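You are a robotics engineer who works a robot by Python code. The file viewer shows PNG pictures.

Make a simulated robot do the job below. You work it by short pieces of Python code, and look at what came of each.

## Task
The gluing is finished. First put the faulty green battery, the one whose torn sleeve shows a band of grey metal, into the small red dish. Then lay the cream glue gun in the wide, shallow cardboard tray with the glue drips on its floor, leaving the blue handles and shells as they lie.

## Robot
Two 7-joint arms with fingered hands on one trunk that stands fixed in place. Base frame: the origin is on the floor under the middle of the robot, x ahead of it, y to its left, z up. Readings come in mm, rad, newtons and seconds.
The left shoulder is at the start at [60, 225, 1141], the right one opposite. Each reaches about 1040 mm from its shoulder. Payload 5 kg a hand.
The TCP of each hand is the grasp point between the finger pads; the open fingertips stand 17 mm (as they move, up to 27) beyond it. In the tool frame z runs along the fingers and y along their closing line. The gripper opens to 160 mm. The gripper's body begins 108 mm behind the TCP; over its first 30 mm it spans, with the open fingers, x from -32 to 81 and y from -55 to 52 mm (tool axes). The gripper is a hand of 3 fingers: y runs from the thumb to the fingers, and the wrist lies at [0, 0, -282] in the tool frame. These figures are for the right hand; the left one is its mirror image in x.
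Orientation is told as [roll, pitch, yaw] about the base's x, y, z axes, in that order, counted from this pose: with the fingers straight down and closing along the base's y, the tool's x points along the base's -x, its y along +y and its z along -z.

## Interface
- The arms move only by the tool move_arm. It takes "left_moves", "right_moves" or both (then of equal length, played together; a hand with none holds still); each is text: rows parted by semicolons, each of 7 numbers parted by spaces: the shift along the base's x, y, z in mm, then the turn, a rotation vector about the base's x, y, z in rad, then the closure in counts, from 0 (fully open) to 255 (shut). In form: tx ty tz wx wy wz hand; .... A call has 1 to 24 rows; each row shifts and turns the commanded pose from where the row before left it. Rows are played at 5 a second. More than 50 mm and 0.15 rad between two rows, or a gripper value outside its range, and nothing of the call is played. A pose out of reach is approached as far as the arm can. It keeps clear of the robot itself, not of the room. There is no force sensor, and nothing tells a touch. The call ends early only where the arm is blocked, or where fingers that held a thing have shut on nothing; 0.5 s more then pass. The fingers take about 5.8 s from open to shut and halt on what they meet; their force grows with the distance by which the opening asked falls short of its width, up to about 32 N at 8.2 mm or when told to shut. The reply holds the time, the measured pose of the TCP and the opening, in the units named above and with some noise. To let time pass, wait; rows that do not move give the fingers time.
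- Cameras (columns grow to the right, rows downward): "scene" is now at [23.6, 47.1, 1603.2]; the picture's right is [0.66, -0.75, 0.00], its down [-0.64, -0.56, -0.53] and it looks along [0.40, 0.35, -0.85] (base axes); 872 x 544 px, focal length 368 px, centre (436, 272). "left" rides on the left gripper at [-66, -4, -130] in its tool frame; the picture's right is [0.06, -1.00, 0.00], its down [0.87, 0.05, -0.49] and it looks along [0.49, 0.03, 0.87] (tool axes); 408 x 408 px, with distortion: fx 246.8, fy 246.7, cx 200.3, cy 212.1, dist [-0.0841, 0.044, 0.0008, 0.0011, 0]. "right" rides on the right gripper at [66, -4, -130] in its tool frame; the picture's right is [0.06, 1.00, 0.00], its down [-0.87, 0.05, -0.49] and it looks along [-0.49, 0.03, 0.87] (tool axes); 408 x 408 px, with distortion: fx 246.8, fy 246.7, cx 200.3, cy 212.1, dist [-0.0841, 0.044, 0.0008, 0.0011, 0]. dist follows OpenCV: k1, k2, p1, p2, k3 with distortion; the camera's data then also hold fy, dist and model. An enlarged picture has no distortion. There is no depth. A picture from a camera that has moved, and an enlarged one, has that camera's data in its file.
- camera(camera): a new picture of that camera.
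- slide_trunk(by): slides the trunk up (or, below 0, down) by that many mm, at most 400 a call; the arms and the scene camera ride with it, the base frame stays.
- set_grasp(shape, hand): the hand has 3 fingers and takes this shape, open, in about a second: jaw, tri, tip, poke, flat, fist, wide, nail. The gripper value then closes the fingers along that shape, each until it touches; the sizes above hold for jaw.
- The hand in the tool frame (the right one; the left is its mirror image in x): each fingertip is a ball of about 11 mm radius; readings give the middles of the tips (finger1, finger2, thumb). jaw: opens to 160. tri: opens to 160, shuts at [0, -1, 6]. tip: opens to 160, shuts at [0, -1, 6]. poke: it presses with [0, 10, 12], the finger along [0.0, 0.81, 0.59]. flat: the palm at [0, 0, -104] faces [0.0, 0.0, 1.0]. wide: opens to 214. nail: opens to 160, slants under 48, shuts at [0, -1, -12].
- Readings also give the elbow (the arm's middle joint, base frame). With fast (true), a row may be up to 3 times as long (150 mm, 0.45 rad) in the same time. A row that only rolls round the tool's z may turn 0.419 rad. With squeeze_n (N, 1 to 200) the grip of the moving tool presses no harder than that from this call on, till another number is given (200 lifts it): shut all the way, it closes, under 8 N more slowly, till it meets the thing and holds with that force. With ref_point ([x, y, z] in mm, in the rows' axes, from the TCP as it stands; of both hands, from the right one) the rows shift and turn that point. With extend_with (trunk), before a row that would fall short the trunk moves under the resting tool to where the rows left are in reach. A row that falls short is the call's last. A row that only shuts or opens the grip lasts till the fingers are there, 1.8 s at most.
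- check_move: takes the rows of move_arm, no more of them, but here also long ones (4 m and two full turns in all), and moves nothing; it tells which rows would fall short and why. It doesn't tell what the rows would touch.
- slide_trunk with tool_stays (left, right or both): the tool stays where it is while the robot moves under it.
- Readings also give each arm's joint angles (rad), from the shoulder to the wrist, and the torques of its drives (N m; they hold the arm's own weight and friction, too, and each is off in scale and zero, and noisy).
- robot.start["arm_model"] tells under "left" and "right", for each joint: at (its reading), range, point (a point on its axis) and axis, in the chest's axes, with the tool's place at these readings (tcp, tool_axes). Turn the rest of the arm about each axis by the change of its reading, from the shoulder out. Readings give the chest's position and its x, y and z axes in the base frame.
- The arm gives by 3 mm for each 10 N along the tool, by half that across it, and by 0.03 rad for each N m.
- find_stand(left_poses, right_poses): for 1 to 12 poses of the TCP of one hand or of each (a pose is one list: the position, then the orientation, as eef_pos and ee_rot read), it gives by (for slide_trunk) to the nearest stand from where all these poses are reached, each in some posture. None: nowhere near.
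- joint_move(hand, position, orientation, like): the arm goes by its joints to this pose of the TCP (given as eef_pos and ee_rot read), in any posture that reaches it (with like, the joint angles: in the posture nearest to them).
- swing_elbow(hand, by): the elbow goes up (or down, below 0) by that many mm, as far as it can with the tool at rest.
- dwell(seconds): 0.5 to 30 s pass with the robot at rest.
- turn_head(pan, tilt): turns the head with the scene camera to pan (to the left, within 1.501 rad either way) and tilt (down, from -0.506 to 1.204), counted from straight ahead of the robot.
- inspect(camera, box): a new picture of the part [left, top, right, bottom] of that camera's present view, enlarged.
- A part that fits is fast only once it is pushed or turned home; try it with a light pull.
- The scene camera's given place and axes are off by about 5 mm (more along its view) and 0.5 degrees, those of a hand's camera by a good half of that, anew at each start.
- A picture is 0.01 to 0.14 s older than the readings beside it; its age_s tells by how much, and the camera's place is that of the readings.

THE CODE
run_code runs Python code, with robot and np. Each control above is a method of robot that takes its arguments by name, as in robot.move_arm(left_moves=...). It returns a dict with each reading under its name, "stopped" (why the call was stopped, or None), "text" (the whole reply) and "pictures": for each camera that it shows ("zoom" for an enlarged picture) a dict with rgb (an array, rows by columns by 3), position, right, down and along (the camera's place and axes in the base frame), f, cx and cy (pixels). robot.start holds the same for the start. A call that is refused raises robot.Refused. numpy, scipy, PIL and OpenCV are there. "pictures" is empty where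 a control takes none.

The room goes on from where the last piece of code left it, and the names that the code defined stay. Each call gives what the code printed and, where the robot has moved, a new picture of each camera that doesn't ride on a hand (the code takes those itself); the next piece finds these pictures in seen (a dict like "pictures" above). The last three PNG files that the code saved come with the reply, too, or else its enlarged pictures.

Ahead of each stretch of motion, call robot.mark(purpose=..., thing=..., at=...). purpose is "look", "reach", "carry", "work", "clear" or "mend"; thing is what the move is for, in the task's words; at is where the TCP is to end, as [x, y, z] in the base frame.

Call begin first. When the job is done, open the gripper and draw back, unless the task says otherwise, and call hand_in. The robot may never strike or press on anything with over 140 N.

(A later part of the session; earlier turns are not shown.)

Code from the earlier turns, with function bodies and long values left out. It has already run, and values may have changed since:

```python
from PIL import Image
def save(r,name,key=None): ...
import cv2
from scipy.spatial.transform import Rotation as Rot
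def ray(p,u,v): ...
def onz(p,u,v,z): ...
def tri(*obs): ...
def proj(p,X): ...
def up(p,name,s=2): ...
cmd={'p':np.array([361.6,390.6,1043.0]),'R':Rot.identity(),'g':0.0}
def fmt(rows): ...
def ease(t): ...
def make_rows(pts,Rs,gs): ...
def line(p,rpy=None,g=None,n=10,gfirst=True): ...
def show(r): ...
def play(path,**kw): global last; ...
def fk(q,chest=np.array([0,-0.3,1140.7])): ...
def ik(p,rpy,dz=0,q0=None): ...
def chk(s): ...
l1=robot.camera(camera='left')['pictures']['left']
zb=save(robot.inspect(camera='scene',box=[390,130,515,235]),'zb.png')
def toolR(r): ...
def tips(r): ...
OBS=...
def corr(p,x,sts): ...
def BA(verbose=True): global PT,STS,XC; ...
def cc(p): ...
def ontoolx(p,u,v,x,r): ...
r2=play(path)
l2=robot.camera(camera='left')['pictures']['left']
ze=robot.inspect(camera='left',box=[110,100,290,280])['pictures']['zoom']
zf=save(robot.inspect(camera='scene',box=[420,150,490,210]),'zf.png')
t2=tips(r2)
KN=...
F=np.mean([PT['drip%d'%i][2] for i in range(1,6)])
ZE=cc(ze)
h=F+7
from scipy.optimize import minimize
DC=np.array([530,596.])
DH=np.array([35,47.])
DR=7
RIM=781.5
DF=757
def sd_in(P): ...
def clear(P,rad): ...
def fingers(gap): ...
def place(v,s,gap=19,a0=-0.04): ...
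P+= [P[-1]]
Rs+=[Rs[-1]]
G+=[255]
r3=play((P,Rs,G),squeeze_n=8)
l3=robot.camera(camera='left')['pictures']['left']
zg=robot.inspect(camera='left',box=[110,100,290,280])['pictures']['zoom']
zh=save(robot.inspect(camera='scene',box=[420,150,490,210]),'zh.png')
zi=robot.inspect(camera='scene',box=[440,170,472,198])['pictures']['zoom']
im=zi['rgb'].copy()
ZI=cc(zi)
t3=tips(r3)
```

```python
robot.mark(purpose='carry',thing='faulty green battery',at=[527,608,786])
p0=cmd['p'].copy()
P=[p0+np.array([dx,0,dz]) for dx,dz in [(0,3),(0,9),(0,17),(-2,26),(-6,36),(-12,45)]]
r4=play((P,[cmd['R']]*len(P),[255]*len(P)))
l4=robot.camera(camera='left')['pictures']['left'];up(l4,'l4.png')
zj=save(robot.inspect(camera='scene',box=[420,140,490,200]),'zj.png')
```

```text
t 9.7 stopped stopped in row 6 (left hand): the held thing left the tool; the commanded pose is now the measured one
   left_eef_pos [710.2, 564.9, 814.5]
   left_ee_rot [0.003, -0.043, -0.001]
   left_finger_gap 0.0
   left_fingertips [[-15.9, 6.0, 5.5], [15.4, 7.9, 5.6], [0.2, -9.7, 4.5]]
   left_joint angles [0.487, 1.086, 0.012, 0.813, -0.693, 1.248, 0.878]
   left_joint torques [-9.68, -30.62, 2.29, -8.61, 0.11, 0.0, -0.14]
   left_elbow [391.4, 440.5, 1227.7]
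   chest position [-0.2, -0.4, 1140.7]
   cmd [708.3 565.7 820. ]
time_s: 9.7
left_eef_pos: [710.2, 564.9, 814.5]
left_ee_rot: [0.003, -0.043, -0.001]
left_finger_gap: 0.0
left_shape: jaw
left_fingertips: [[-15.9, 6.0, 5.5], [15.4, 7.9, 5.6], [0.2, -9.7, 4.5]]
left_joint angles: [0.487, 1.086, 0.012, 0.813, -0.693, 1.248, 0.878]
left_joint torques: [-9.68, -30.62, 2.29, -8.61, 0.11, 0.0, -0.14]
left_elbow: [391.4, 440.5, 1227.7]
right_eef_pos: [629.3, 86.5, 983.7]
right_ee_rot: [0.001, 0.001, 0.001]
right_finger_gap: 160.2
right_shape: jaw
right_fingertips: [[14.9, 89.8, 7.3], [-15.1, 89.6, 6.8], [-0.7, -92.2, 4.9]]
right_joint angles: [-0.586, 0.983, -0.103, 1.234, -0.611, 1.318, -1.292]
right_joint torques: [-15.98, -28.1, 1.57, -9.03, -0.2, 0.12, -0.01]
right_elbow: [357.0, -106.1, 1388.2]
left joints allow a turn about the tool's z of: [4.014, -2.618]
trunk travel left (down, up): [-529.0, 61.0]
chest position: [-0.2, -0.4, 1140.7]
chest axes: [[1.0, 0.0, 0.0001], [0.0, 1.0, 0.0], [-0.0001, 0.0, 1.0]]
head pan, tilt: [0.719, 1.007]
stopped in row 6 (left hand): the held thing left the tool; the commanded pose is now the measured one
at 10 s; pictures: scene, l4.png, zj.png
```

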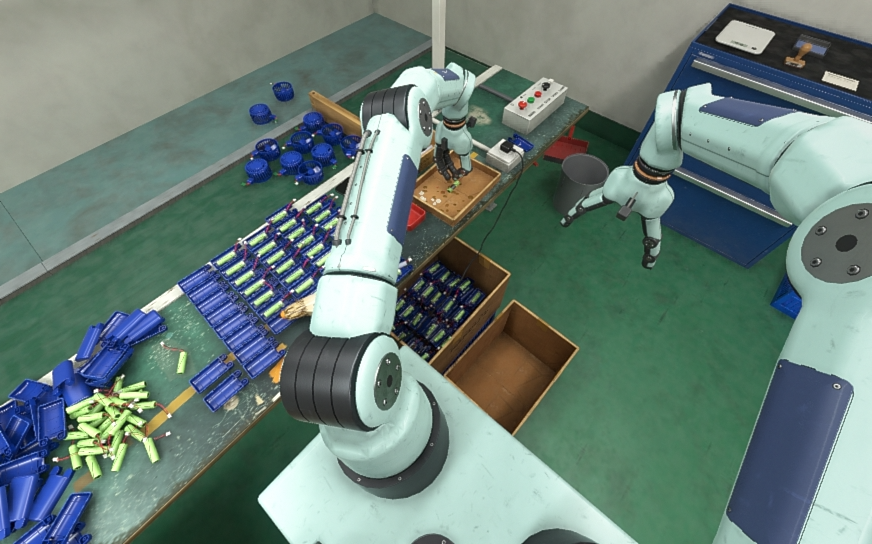

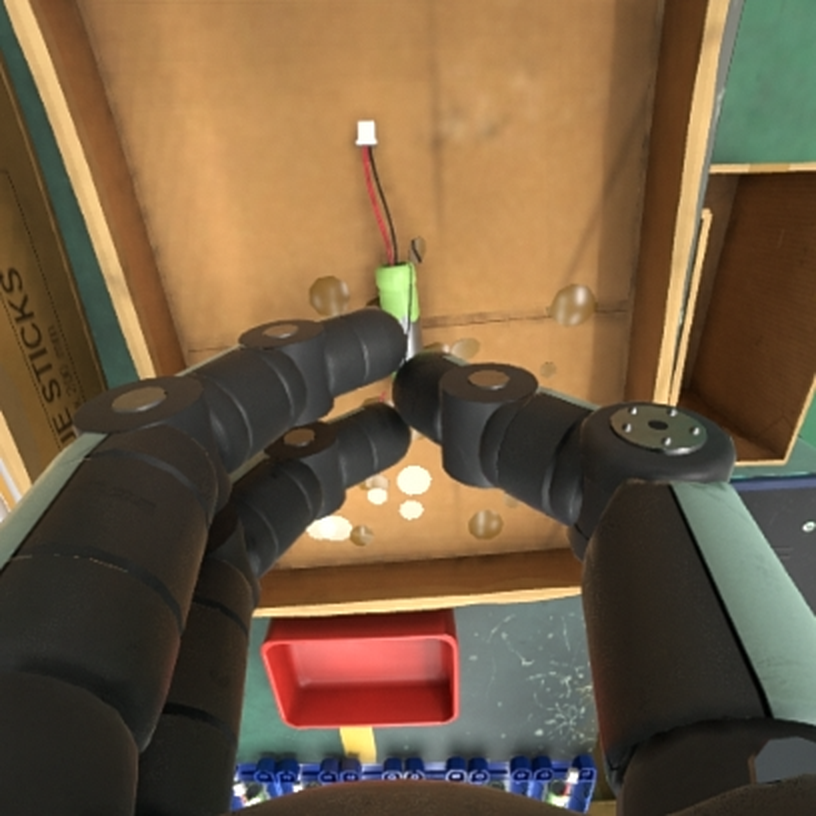

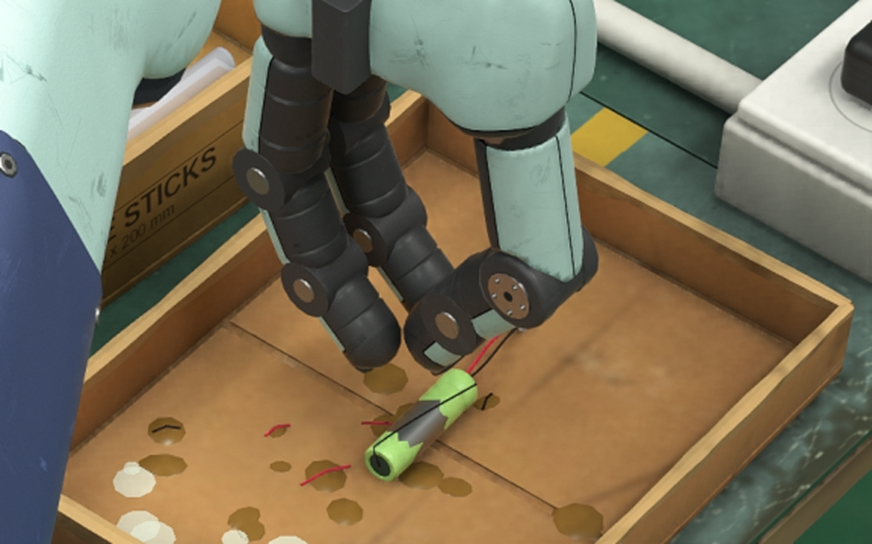

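```python
cmd['p']=np.array(r4['left_eef_pos']);cmd['R']=Rot.from_euler('xyz',[0.001,-0.041,-0.002])
l4['cam']='l';l4['st']='l4';zj['cam']='s';zj['st']='s0'
OBS['drip3']+=[(l3,611/2,367/2),(l4,573/2,304/2)];OBS['drip4']+=[(l3,417/2,560/2),(l4,414/2,479/2)];OBS['drip5']+=[(l3,413.5/2,591/2),(l4,411/2,509/2)];OBS['drip1']+=[(l4,329/2,297/2)]
KN+=[(t3[0],[(zi,415,203)]),(t3[1],[(zi,314,286)])]
BA()
F=np.mean([PT['drip%d'%i][2] for i in range(1,6)]);print('floor',F)
L1=cc(l1);L4=cc(l4);ZJ=cc(zj);ZB=cc(zb)
print('box bottom',onz(L1,97/2,40/2,753),onz(L1,160/2,320/2,753),onz(ZB,205,265,753),onz(ZB,408,110,753))
for z in (800,810,820): print('box top',z,onz(L1,10/2,90/2,z),onz(L1,85/2,345/2,z),onz(ZB,215,192,z),onz(ZB,408,44,z))
print('bat',onz(L4,396/2,264/2,F+7),onz(L4,399/2,300/2,F+7),onz(L4,366/2,121/2,F+2),onz(ZJ,379,464,F+7))
```

```text
cost 13.54887229726599 scene [ 1.6 -3.8  2.9] [3.2 6.5 3.7] hand [0.5 3.5 2.1] [-0.5  0.8 -0.7]
connlast [414.3 472.1 773.7] [1.1 1.1 1.5] [0.2, 0.4, 0.4]
conn2 [387.8 519.9 775.1] [1.1 1.1 1.5] [0.8, 0.3, 0.7]
conn3 [395.9 574.8 774.4] [1.1 1.1 1.5] [0.6, 0.3, 0.2]
conn4 [400.9 628.8 777.5] [1.2 1.1 1.5] [0.4, 0.1, 0.1]
conn5 [408.7 654.  773.5] [1.2 1.2 1.5] [0.8, 0.4, 0.3]
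stickend [386.8 459.7 798.6] [1.1 1.1 1.5] [1.0, 0.3, 0.8]
stickroot [233.5 524.8 791.7] [1.5 1.5 2.4] [0.2, 0.1]
screw [201.9 520.9 803.9] [1.6 1.5 2.4] [0.8, 0.3]
holelast [401.7 458.8 766.5] [1.1 1.1 1.5] [0.8, 0.5, 0.4]
hole2 [402.9 487.8 766.5] [1.2 1.1 1.6] [0.1, 0.1]
drip1 [727.4 592.5 757.4] [0.6 0.6 1.7] [1.3, 0.2, 0.5]
drip2 [702.9 540.4 757.3] [0.7 0.7 1.5] [0.1, 0.0]
drip3 [718.8 497.9 756.7] [0.7 0.8 1.4] [1.9, 0.2, 0.3, 0.4, 0.2]
drip4 [641.2 564.1 757. ] [0.9 0.7 1.2] [0.1, 0.1, 0.2, 0.4, 0.5]
drip5 [624.7 566.3 757.4] [0.9 0.7 1.2] [0.2, 0.1, 0.3, 0.5, 0.3]
wireend [704.7 584.7 757.7] [0.7 0.6 1.4] [1.6, 0.2, 0.1]
conn [783.3 569.  758.8] [0.7 0.6 1.9] [0.4, 0.2, 0.4]
trayNL [590.3 650.3 783.9] [1.  0.8 1.3] [1.1, 0.2, 0.3]
trayNR [598.  471.  783.9] [1.  0.9 1.3] [0.6, 0.2]
trayFL [832.  657.8 783.8] [1.7 1.8 3.2] [0.8, 0.2]
[728.4 616.  843.9] [array([1. , 3.2]), array([-0.6, -1.1])]
[697.7 617.  842.4] [array([-1.2, -0.8]), array([-2.7, -0. ])]
[712.6 541.2 846.1] [array([ 2.5, -3.7]), array([3.2, 2.7])]
[734.5 592.1 794.5] [array([-1.1,  3.7]), array([-1.1, -0.8])]
[703.7 592.4 794.4] [array([-2.2,  1.6]), array([-2.6, -0. ])]
[719.4 536.8 795.6] [array([ 1.1, -2.8]), array([-0.8,  2.8])]
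[736.1 577.1 768.8] [array([3.4, 3.4])]
[706.  579.1 767.4] [array([-0.3,  2. ])]
floor 757.1568564444002
box bottom [832.  691.7 753. ] [721.3 694.5 753. ] [644.8 698.4 753. ] [840. 696. 753.]
box top 800 [807.  700.4 800. ] [722.5 703.3 800. ] [660.4 700.8 800. ] [844.4 701.4 800. ]
box top 810 [804.7 693.6 810. ] [724.8 696.4 810. ] [652.5 692.7 810. ] [834.2 693.3 810. ]
box top 820 [802.4 686.9 820. ] [727.1 689.5 820. ] [644.6 684.6 820. ] [824.1 685.2 820. ]
bat [738.8 565.6 764.2] [725.7 565.4 764.2] [785.5 572.7 759.2] [688.4 563.  764.2]
at 10 s; pictures: none, as the robot has not moved
```

```python
robot.mark(purpose='mend',thing='faulty green battery',at=[716,564.5,762])
r=robot.set_grasp(shape='nail',hand='left');show(r)
cmd['g']=0
P,Rs,G=line([716,565.3,797],[0,-0.03,0.05],213,n=22)
r5=play((P,Rs,G),squeeze_n=200)
l5=robot.camera(camera='left')['pictures']['left'];up(l5,'l5.png')
zk=save(robot.inspect(camera='scene',box=[420,140,490,200]),'zk.png')
```

```text
t 10.6 stopped None
   left_eef_pos [710.4, 565.0, 814.1]
   left_ee_rot [0.002, -0.04, -0.001]
   left_finger_gap 159.8
   left_fingertips [[-15.7, 84.1, 8.7], [15.1, 84.1, 8.7], [0.2, -86.9, 7.6]]
   left_joint angles [0.487, 1.087, 0.012, 0.81, -0.693, 1.253, 0.874]
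   left_joint torques [-10.18, -31.3, 2.62, -8.67, 0.09, -0.04, -0.07]
   left_elbow [391.4, 441.4, 1224.3]
   chest position [0.1, -0.3, 1140.7]
t 17.7 stopped None
   left_eef_pos [717.2, 567.5, 797.1]
   left_ee_rot [0.004, -0.034, 0.047]
   left_finger_gap 26.3
   left_fingertips [[-15.2, 23.3, -11.5], [14.6, 23.2, -12.0], [-0.2, -25.1, -12.1]]
   left_joint angles [0.483, 1.15, -0.003, 0.726, -0.688, 1.279, 0.902]
   left_joint torques [-10.53, -31.76, 1.91, -8.27, 0.13, -0.1, -0.03]
   left_elbow [398.9, 435.3, 1198.9]
   chest position [0.1, -0.3, 1140.7]
   cmd [716.  565.3 797. ]
at 18 s; pictures: scene, l5.png, zk.png
```

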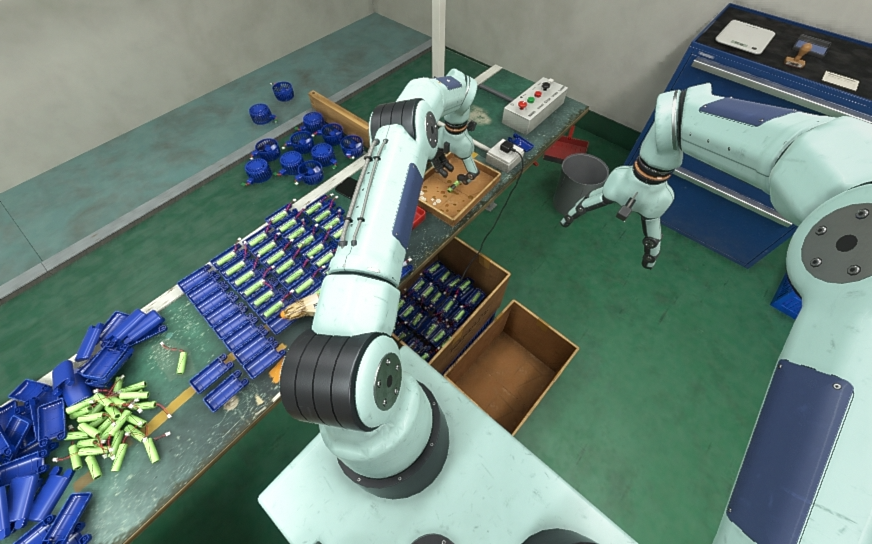

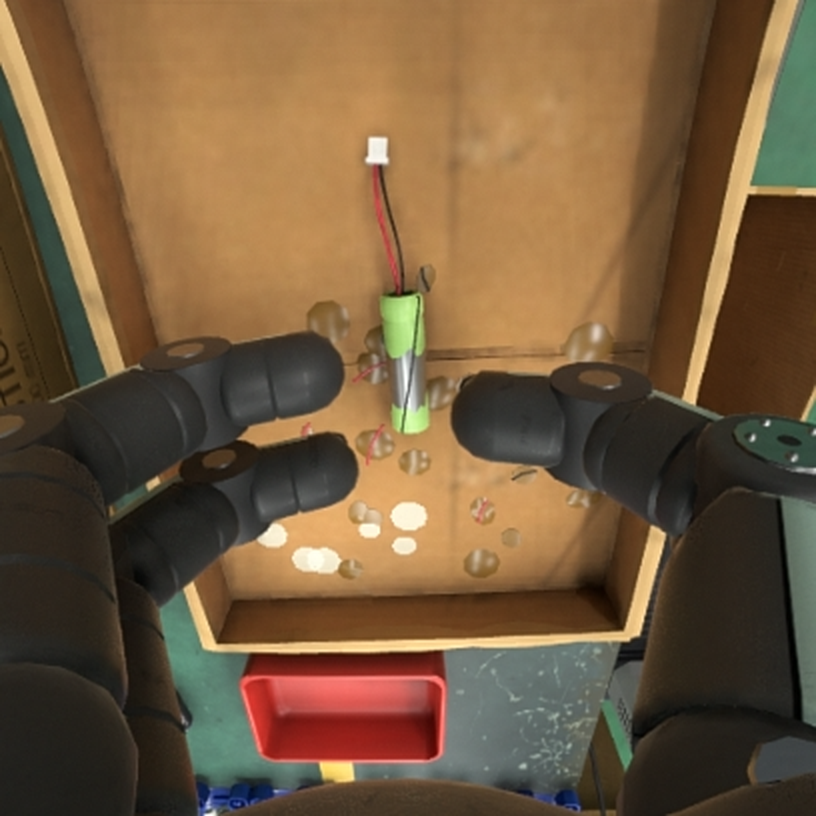

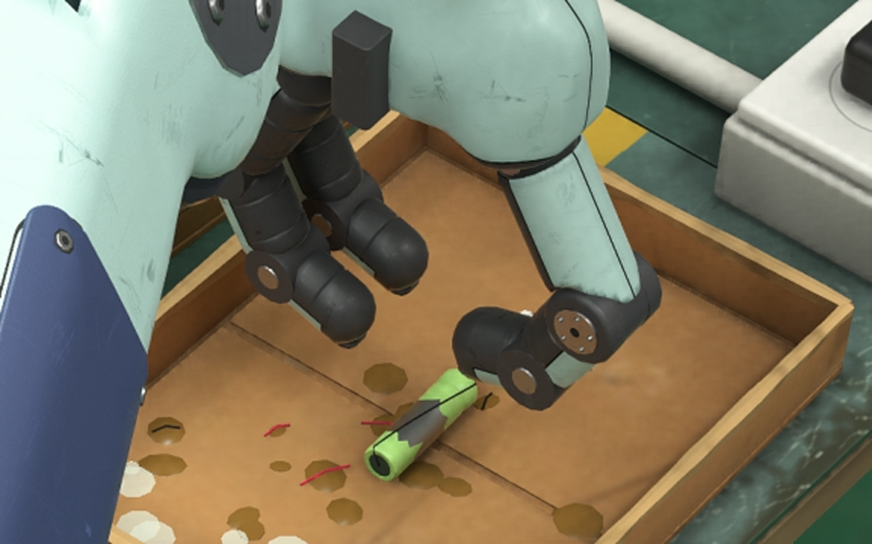

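```python
cmd['p']=np.array([717.0,567.2,797.0])
robot.mark(purpose='mend',thing='faulty green battery',at=[716.5,564.7,756])
path=line([716.5,564.7,756],None,213,n=7)
print(robot.check_move(left_moves=fmt(make_rows(*path))+'; 0 0 -4 0 0 0 213')['text'])
r6=play(path)
l6=robot.camera(camera='left')['pictures']['left'];up(l6,'l6.png')
zl=save(robot.inspect(camera='scene',box=[435,168,477,200]),'zl.png')
```

```text
every row is in reach
left fingertips at the last pose, as now bent (base frame): [[729.0, 588.0, 766.0], [699.0, 585.0, 765.0], [716.0, 538.0, 766.0]]
t 19.6 stopped None
   left_eef_pos [716.1, 563.5, 757.5]
   left_ee_rot [0.004, -0.034, 0.047]
   left_finger_gap 26.3
   left_fingertips [[-15.2, 23.3, -11.5], [14.6, 23.2, -12.0], [-0.2, -25.1, -12.1]]
   left_joint angles [0.497, 1.216, -0.005, 0.7, -0.674, 1.227, 0.92]
   left_joint torques [-10.08, -31.43, 2.08, -8.94, 0.02, 0.06, -0.11]
   left_elbow [404.6, 438.8, 1173.2]
   chest position [-0.0, -0.3, 1140.7]
   cmd [716.5 564.7 756. ]
at 20 s; pictures: scene, l6.png, zl.png
```

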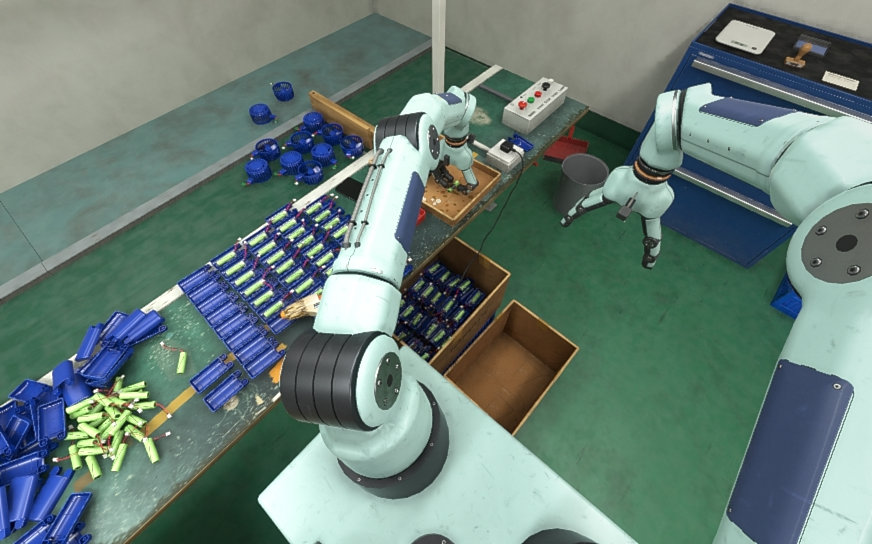

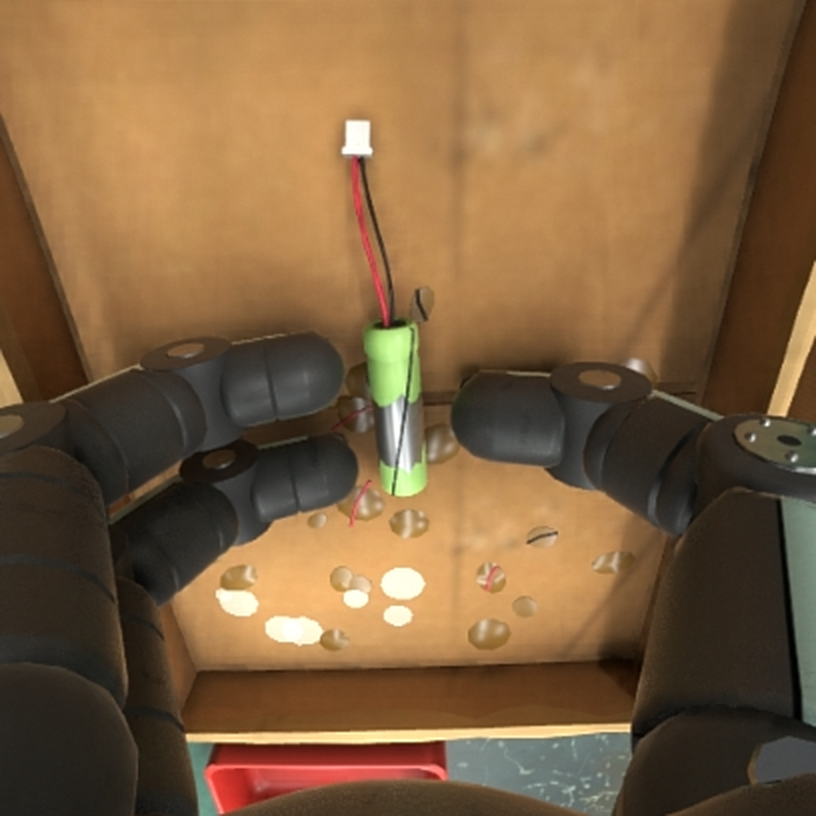

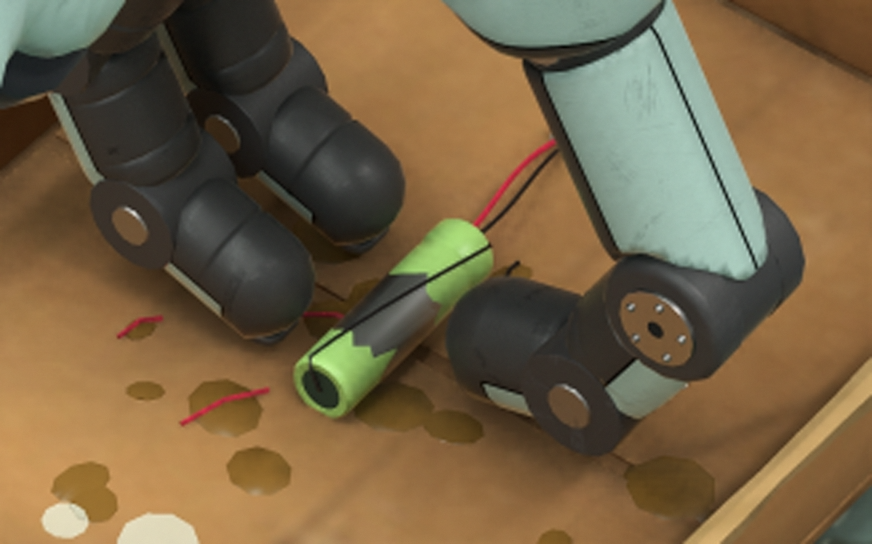

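```python
print(robot.check_move(left_moves='0 0 0 0 0 0 213')['text'], tips(r6))
cmd['p']=np.array([716.0,563.5,757.6])
r7=play(line([716.3,564.2,754.1],None,213,n=2))
zl=save(robot.inspect(camera='scene',box=[435,168,477,200]),'zl.png')
```

```text
every row is in reach
left fingertips at the last pose, as now bent (base frame): [[729.0, 588.0, 770.0], [699.0, 585.0, 769.0], [716.0, 538.0, 770.0]] [array([729.8, 587.4, 769.6]), array([700. , 585.9, 769.1]), array([717.1, 538.4, 769.5])]
t 20.3 stopped None
   left_eef_pos [715.4, 564.6, 753.3]
   left_ee_rot [0.005, -0.034, 0.049]
   left_finger_gap 26.3
   left_fingertips [[-15.2, 23.3, -11.5], [14.6, 23.2, -12.0], [-0.2, -25.1, -12.1]]
   left_joint angles [0.499, 1.22, -0.005, 0.702, -0.672, 1.222, 0.92]
   left_joint torques [-9.78, -31.4, 1.82, -8.74, 0.11, -0.13, -0.04]
   left_elbow [404.3, 434.7, 1171.2]
   chest position [0.1, -0.3, 1140.7]
   cmd [716.3 564.2 754.1]
at 20 s; pictures: scene, zl.png
```

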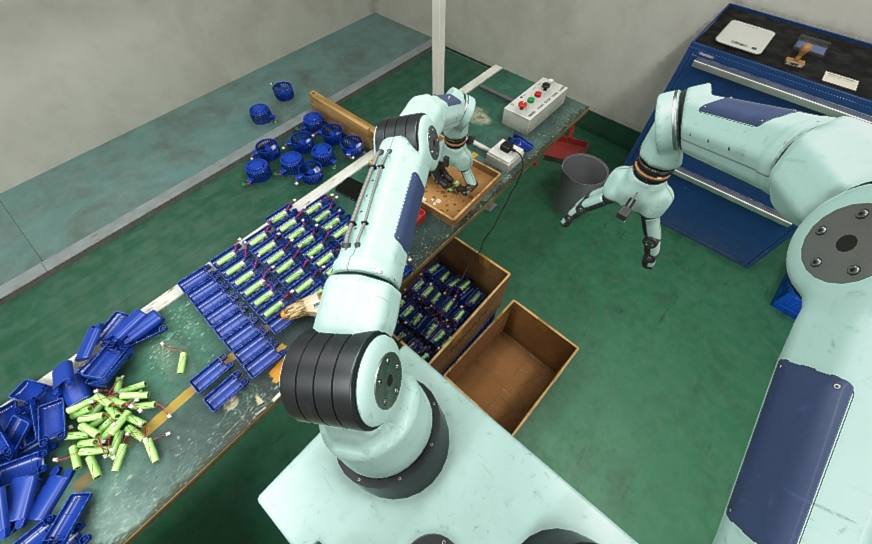

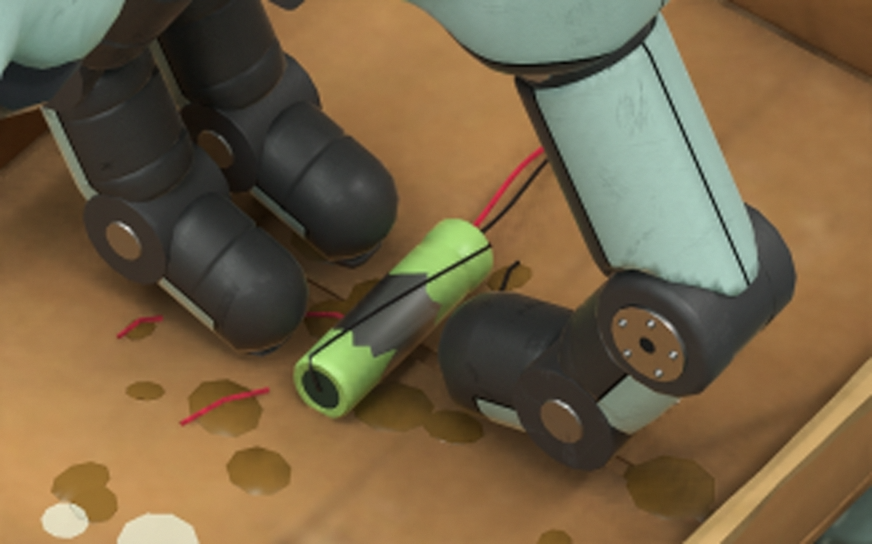

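```python
r8=play(line([716.3,564.2,751.6],None,213,n=2))
touch=r8['left_joint torques'][1]>-30.2 or np.abs(np.array(r8['left_fingertips'])-r7['left_fingertips']).max()>0.25
print('touch',touch)
if touch:
    r9=play(line(cmd['p'],None,255,n=1),squeeze_n=5)
zl=save(robot.inspect(camera='scene',box=[435,168,477,200]),'zl.png')
zm=robot.inspect(camera='left',box=[110,110,290,290])['pictures']['zoom'];up(zm,'zm.png')
```

```text
t 21.0 stopped None
   left_eef_pos [716.2, 563.9, 751.1]
   left_ee_rot [0.005, -0.034, 0.049]
   left_finger_gap 26.9
   left_fingertips [[-15.2, 23.3, -11.5], [14.6, 23.2, -12.0], [-0.2, -25.1, -12.1]]
   left_joint angles [0.499, 1.227, -0.007, 0.691, -0.672, 1.225, 0.918]
   left_joint torques [-9.81, -28.82, 1.67, -8.14, 0.09, 0.0, -0.12]
   left_elbow [404.3, 436.6, 1169.1]
   chest position [-0.2, -0.5, 1140.8]
   cmd [716.3 564.2 751.6]
touch True
t 22.7 stopped None
   left_eef_pos [716.3, 564.2, 750.8]
   left_ee_rot [0.007, -0.034, 0.047]
   left_finger_gap 10.3
   left_fingertips [[-15.1, 14.1, -12.4], [15.2, 15.4, -11.6], [-0.1, -17.8, -14.6]]
   left_joint angles [0.499, 1.227, -0.007, 0.689, -0.672, 1.225, 0.916]
   left_joint torques [-9.86, -29.34, 1.98, -7.19, 0.25, -0.01, -0.07]
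   left_elbow [405.9, 433.7, 1166.1]
   chest position [-0.1, -0.4, 1140.7]
   cmd [716.3 564.2 751.6]
at 23 s; pictures: scene, zl.png, zm.png
```

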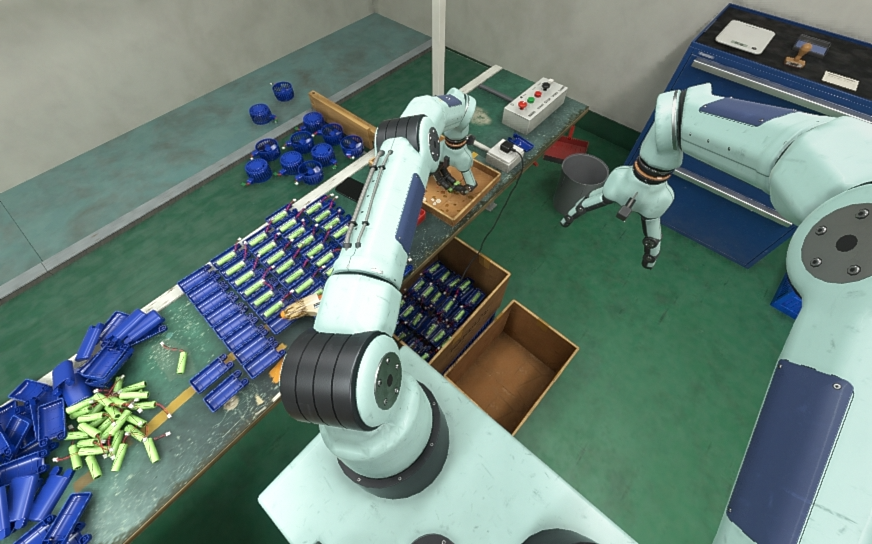

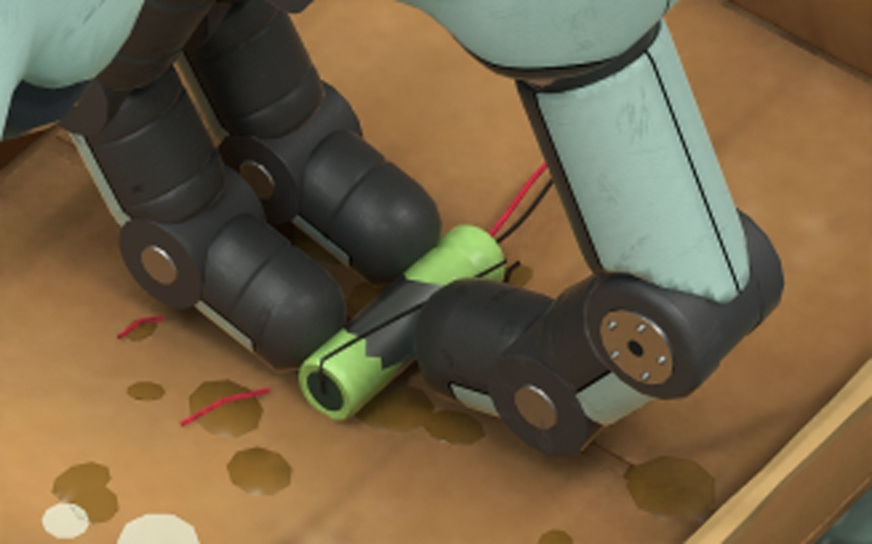

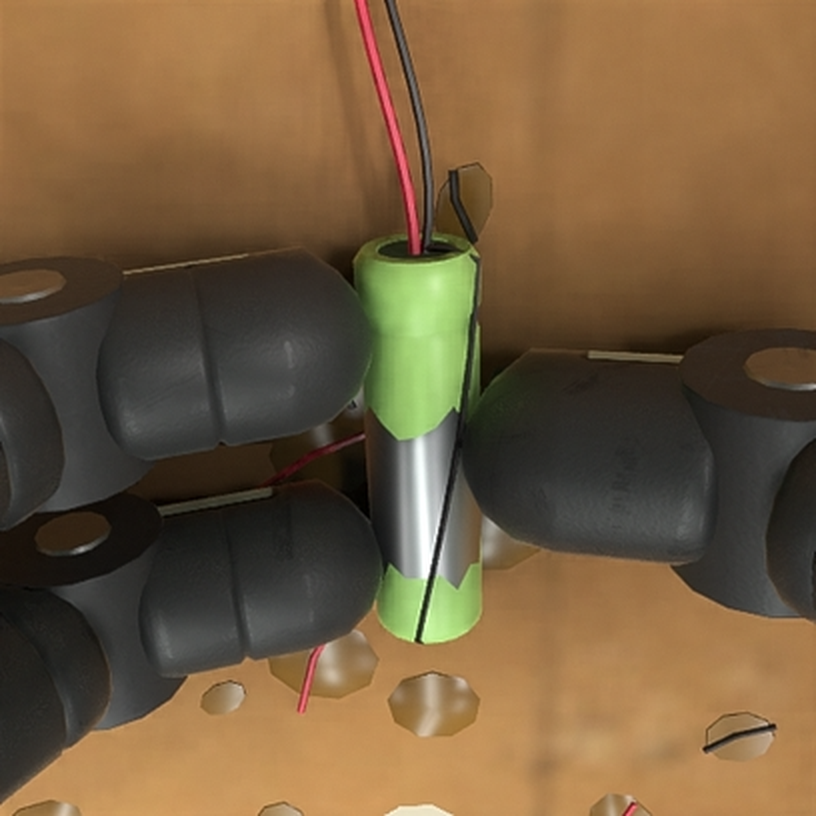

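```python
robot.mark(purpose='carry',thing='faulty green battery',at=[527,608,775])
p0=cmd['p'].copy()
P=[p0+np.array([0,0,dz]) for dz in (4,12,20,28,36,44)]
r10=play((P,[cmd['R']]*len(P),[255]*len(P)))
l7=robot.camera(camera='left')['pictures']['left'];up(l7,'l7.png')
zn=save(robot.inspect(camera='scene',box=[435,158,485,194]),'zn.png')
zo=robot.inspect(camera='left',box=[110,110,290,290])['pictures']['zoom'];up(zo,'zo.png')
```

```text
t 24.2 stopped stopped in row 6 (left hand): the held thing left the tool; the commanded pose is now the measured one
   left_eef_pos [715.5, 563.5, 795.5]
   left_ee_rot [0.005, -0.034, 0.048]
   left_finger_gap 0.2
   left_fingertips [[-15.5, 6.7, -12.2], [15.6, 7.8, -12.2], [0.5, -10.0, -12.9]]
   left_joint angles [0.478, 1.152, -0.017, 0.738, -0.672, 1.262, 0.909]
   left_joint torques [-9.98, -30.97, 1.99, -8.74, 0.03, 0.05, -0.13]
   left_elbow [401.6, 435.4, 1199.5]
   chest position [-0.1, -0.4, 1140.7]
   cmd [716.3 564.2 795.6]
time_s: 24.2
left_eef_pos: [715.5, 563.5, 795.5]
left_ee_rot: [0.005, -0.034, 0.048]
left_finger_gap: 0.2
left_shape: nail
left_fingertips: [[-15.5, 6.7, -12.2], [15.6, 7.8, -12.2], [0.5, -10.0, -12.9]]
left_joint angles: [0.478, 1.152, -0.017, 0.738, -0.672, 1.262, 0.909]
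left_joint torques: [-9.98, -30.97, 1.99, -8.74, 0.03, 0.05, -0.13]
left_elbow: [401.6, 435.4, 1199.5]
right_eef_pos: [629.4, 86.6, 983.7]
right_ee_rot: [0.001, 0.001, 0.001]
right_finger_gap: 160.2
right_shape: jaw
right_fingertips: [[14.9, 89.8, 7.3], [-15.1, 89.6, 6.8], [-0.7, -92.2, 4.9]]
right_joint angles: [-0.586, 0.983, -0.103, 1.234, -0.611, 1.318, -1.292]
right_joint torques: [-16.03, -28.06, 1.7, -8.81, -0.25, 0.03, -0.03]
right_elbow: [357.2, -108.6, 1383.4]
left joints allow a turn about the tool's z of: [4.014, -2.269]
trunk travel left (down, up): [-529.0, 61.0]
chest position: [-0.1, -0.4, 1140.7]
chest axes: [[1.0, 0.0, 0.0], [0.0, 1.0, -0.0001], [0.0, 0.0001, 1.0]]
head pan, tilt: [0.719, 1.007]
stopped in row 6 (left hand): the held thing left the tool; the commanded pose is now the measured one
at 24 s; pictures: scene, l7.png, zn.png, zo.png
```

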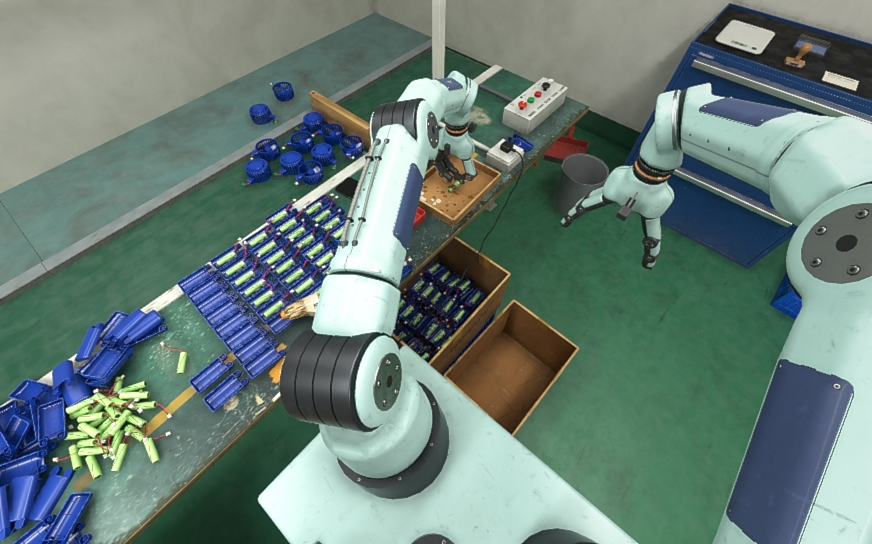

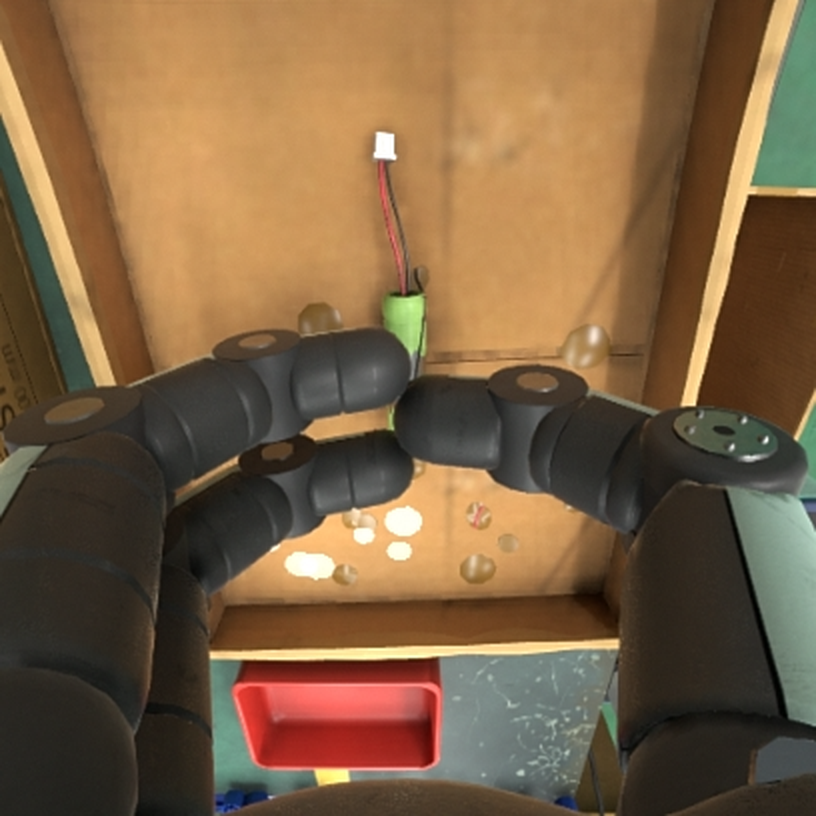

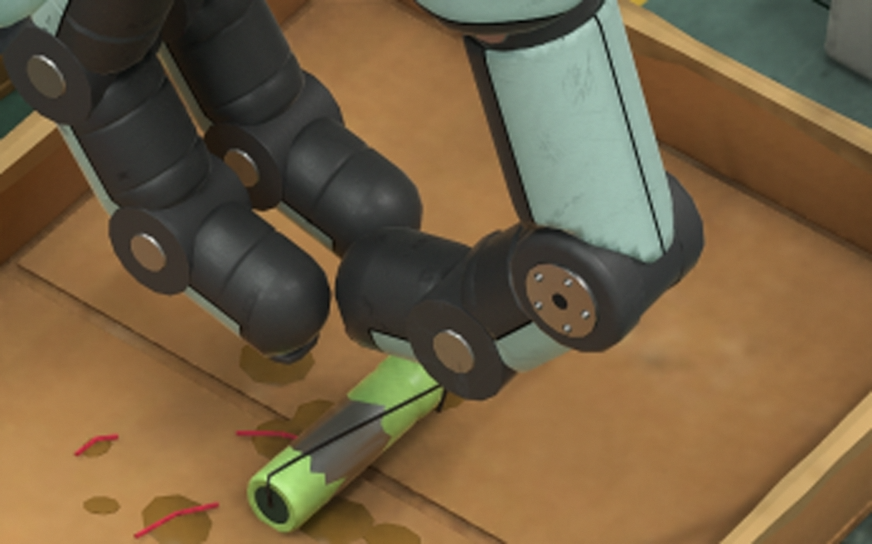

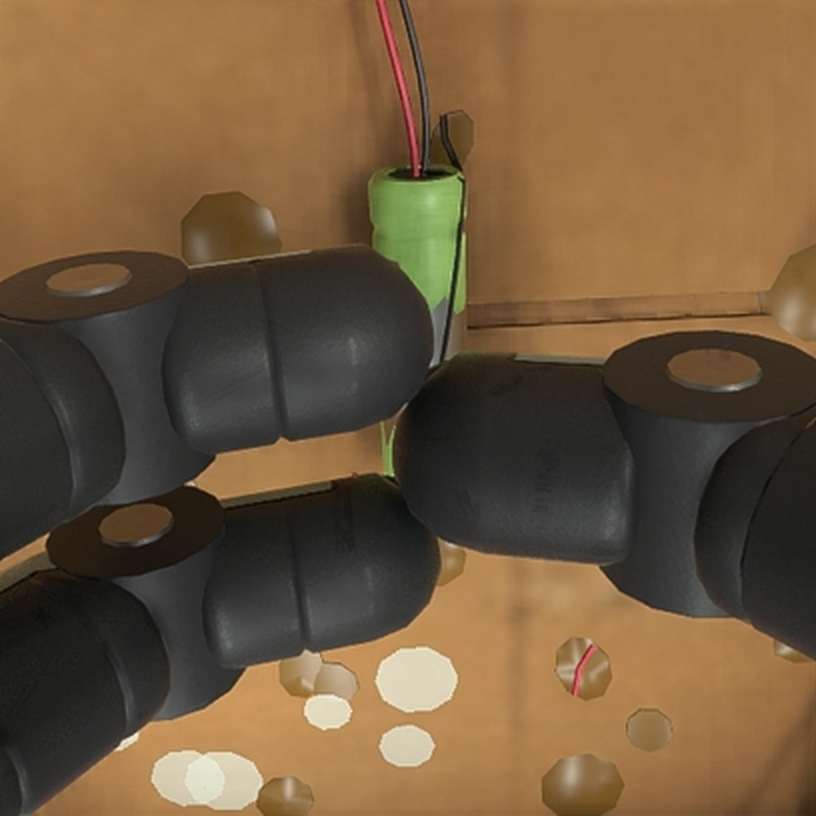

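```python
for z in (l7,zo): z['cam']='l';z['st']='l7'
zn['cam']='s';zn['st']='s0'
L7=cc(l7);ZO=cc(zo)
print('bat',onz(ZO,418/2,172/2,762),onz(ZO,372/2,230/2,762),onz(ZO,467/2,230/2,762),onz(ZO,383/2,450/2,762),onz(L7,384/2,132/2,757),onz(cc(zn),271,504,764.2))
cmd['p']=np.array(r10['left_eef_pos']);cmd['R']=Rot.from_euler('xyz',r10['left_ee_rot'])
robot.mark(purpose='mend',thing='faulty green battery',at=[717,564,768])
r=play(line([716,564,816],None,200,n=3),squeeze_n=200)
r=robot.set_grasp(shape='jaw',hand='left');cmd['g']=0
P,Rs,G=line([717,564,790],[-0.025,-0.03,0.02],208,n=12)
P=[cmd['p'].copy()]*2+P;Rs=[cmd['R']]*2+Rs;G=[208]*2+G
r11=play((P[1:],Rs[1:],G[1:]))
print(robot.check_move(left_moves='0 0 0 0 0 0 208')['text'], tips(r11))
l8=robot.camera(camera='left')['pictures']['left']
zp=robot.inspect(camera='left',box=[110,100,290,280])['pictures']['zoom'];up(zp,'zp.png')
```

```text
bat [739.4 563.2 762. ] [730.8 570.2 762. ] [730.6 555.8 762. ] [693.4 569.5 762. ] [787.1 568.8 757. ] [688.8 561.6 764.2]
t 25.3 stopped None
   left_eef_pos [717.3, 564.5, 815.4]
   left_ee_rot [0.005, -0.034, 0.048]
   left_finger_gap 31.5
   left_fingertips [[-14.6, 28.3, -11.9], [14.1, 28.6, -10.9], [0.2, -29.4, -13.1]]
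   left_joint angles [0.464, 1.121, -0.023, 0.745, -0.674, 1.293, 0.897]
   left_joint torques [-9.98, -30.94, 1.88, -9.23, 0.03, 0.08, -0.15]
   left_elbow [396.3, 435.7, 1214.1]
   chest position [0.1, -0.3, 1140.7]
   cmd [716. 564. 816.]
t 31.5 stopped None
   left_eef_pos [717.5, 564.6, 790.4]
   left_ee_rot [-0.019, -0.032, 0.021]
   left_finger_gap 29.4
   left_fingertips [[-14.6, 25.4, 6.4], [15.2, 24.8, 6.1], [0.0, -27.5, 4.9]]
   left_joint angles [0.489, 1.18, -0.01, 0.682, -0.661, 1.306, 0.84]
   left_joint torques [-10.32, -32.21, 1.71, -8.81, 0.16, -0.06, -0.07]
   left_elbow [400.1, 433.6, 1190.2]
   chest position [0.1, -0.3, 1140.7]
   cmd [717. 564. 790.]
every row is in reach
left fingertips at the last pose, as now bent (base frame): [[733.0, 590.0, 783.0], [703.0, 589.0, 782.0], [719.0, 537.0, 784.0]] [array([731.8, 590.2, 784. ]), array([702. , 589. , 783.3]), array([718.2, 537. , 786. ])]
at 32 s; pictures: scene, zp.png
```

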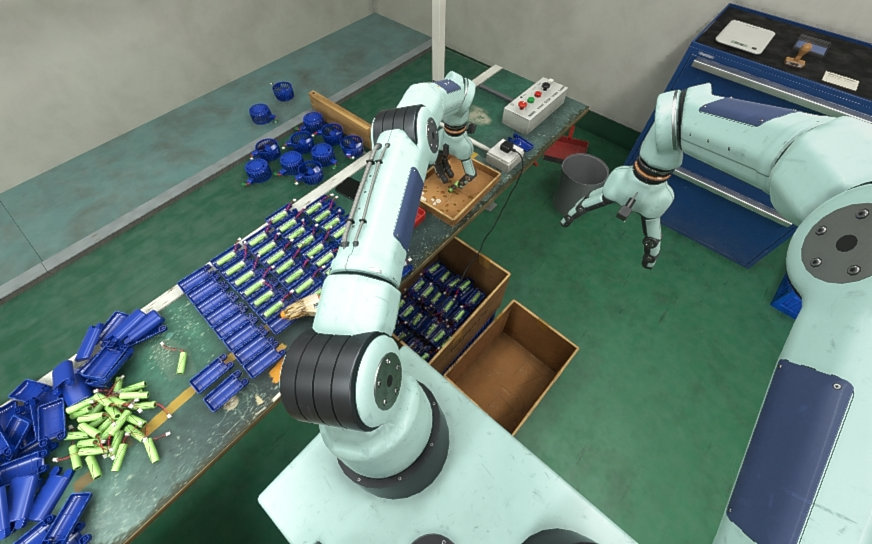

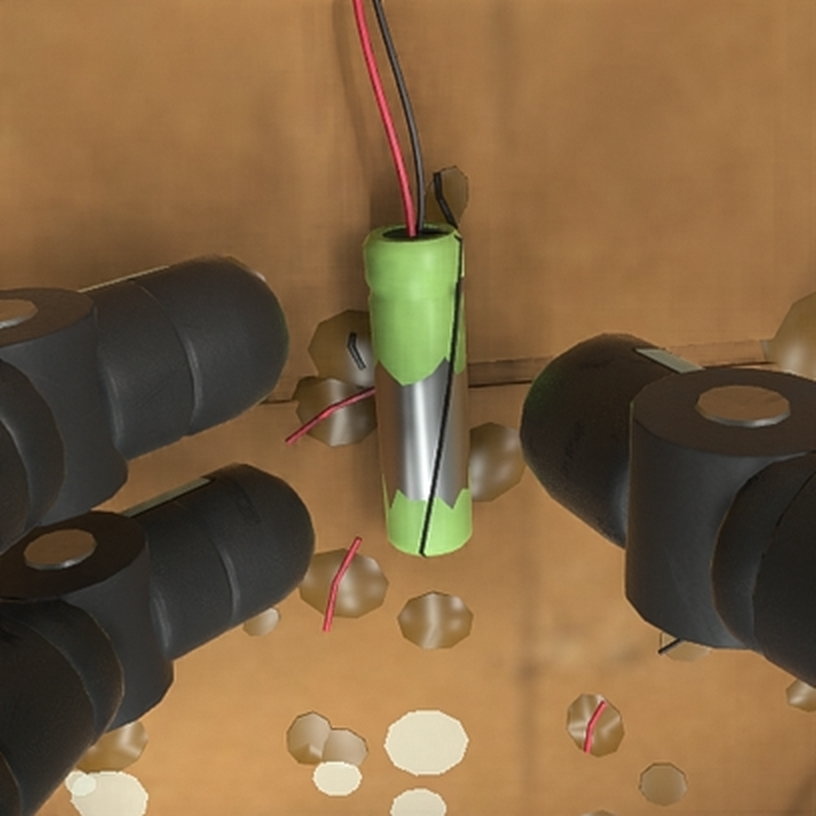

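```python
cmd['p']=np.array([717.8,564.6,789.8])
r12=play(line([717.0,563.2,767.8],None,208,n=5))
touch=r12['left_joint torques'][1]>-30.0
print('touch',touch)
if not touch:
    r12=play(line(cmd['p']+[0,0,-1.8],None,208,n=1))
    touch=r12['left_joint torques'][1]>-30.0
    print('touch',touch)
zl=save(robot.inspect(camera='scene',box=[435,168,477,200]),'zl.png')
if touch:
    p0=cmd['p'].copy()
    P=[p0+np.array([0,0,dz]) for dz in (0,0,0,2,6,12)]
    r13=play((P,[cmd['R']]*len(P),[255]*len(P)),squeeze_n=10)
    zn=save(robot.inspect(camera='scene',box=[435,168,477,200]),'zn.png')
    zq=robot.inspect(camera='left',box=[110,100,290,280])['pictures']['zoom'];up(zq,'zq.png')
```

```text
t 33.0 stopped None
   left_eef_pos [718.0, 565.8, 771.6]
   left_ee_rot [-0.019, -0.032, 0.023]
   left_finger_gap 30.5
   left_fingertips [[-14.6, 25.4, 6.4], [15.2, 24.5, 5.0], [0.1, -25.9, 5.0]]
   left_joint angles [0.496, 1.22, -0.014, 0.644, -0.656, 1.302, 0.836]
   left_joint torques [-9.85, -25.8, 2.1, -5.58, 0.67, 0.04, 0.02]
   left_elbow [403.7, 433.9, 1172.3]
   chest position [-0.5, -0.6, 1140.8]
   cmd [717.  563.2 767.8]
touch True
t 36.8 stopped None
   left_eef_pos [716.4, 562.3, 779.6]
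   left_ee_rot [-0.029, -0.031, 0.023]
   left_finger_gap 8.7
   left_fingertips [[-15.5, 15.1, 5.2], [14.6, 15.2, 6.5], [0.0, -11.9, 4.3]]
   left_joint angles [0.494, 1.197, -0.01, 0.674, -0.651, 1.297, 0.838]
   left_joint torques [-10.36, -32.16, 1.82, -8.51, 0.12, 0.01, -0.06]
   left_elbow [405.3, 434.4, 1182.2]
   chest position [0.1, -0.3, 1140.7]
   cmd [717.  563.2 779.8]
at 37 s; pictures: scene, zl.png, zn.png, zq.png
```

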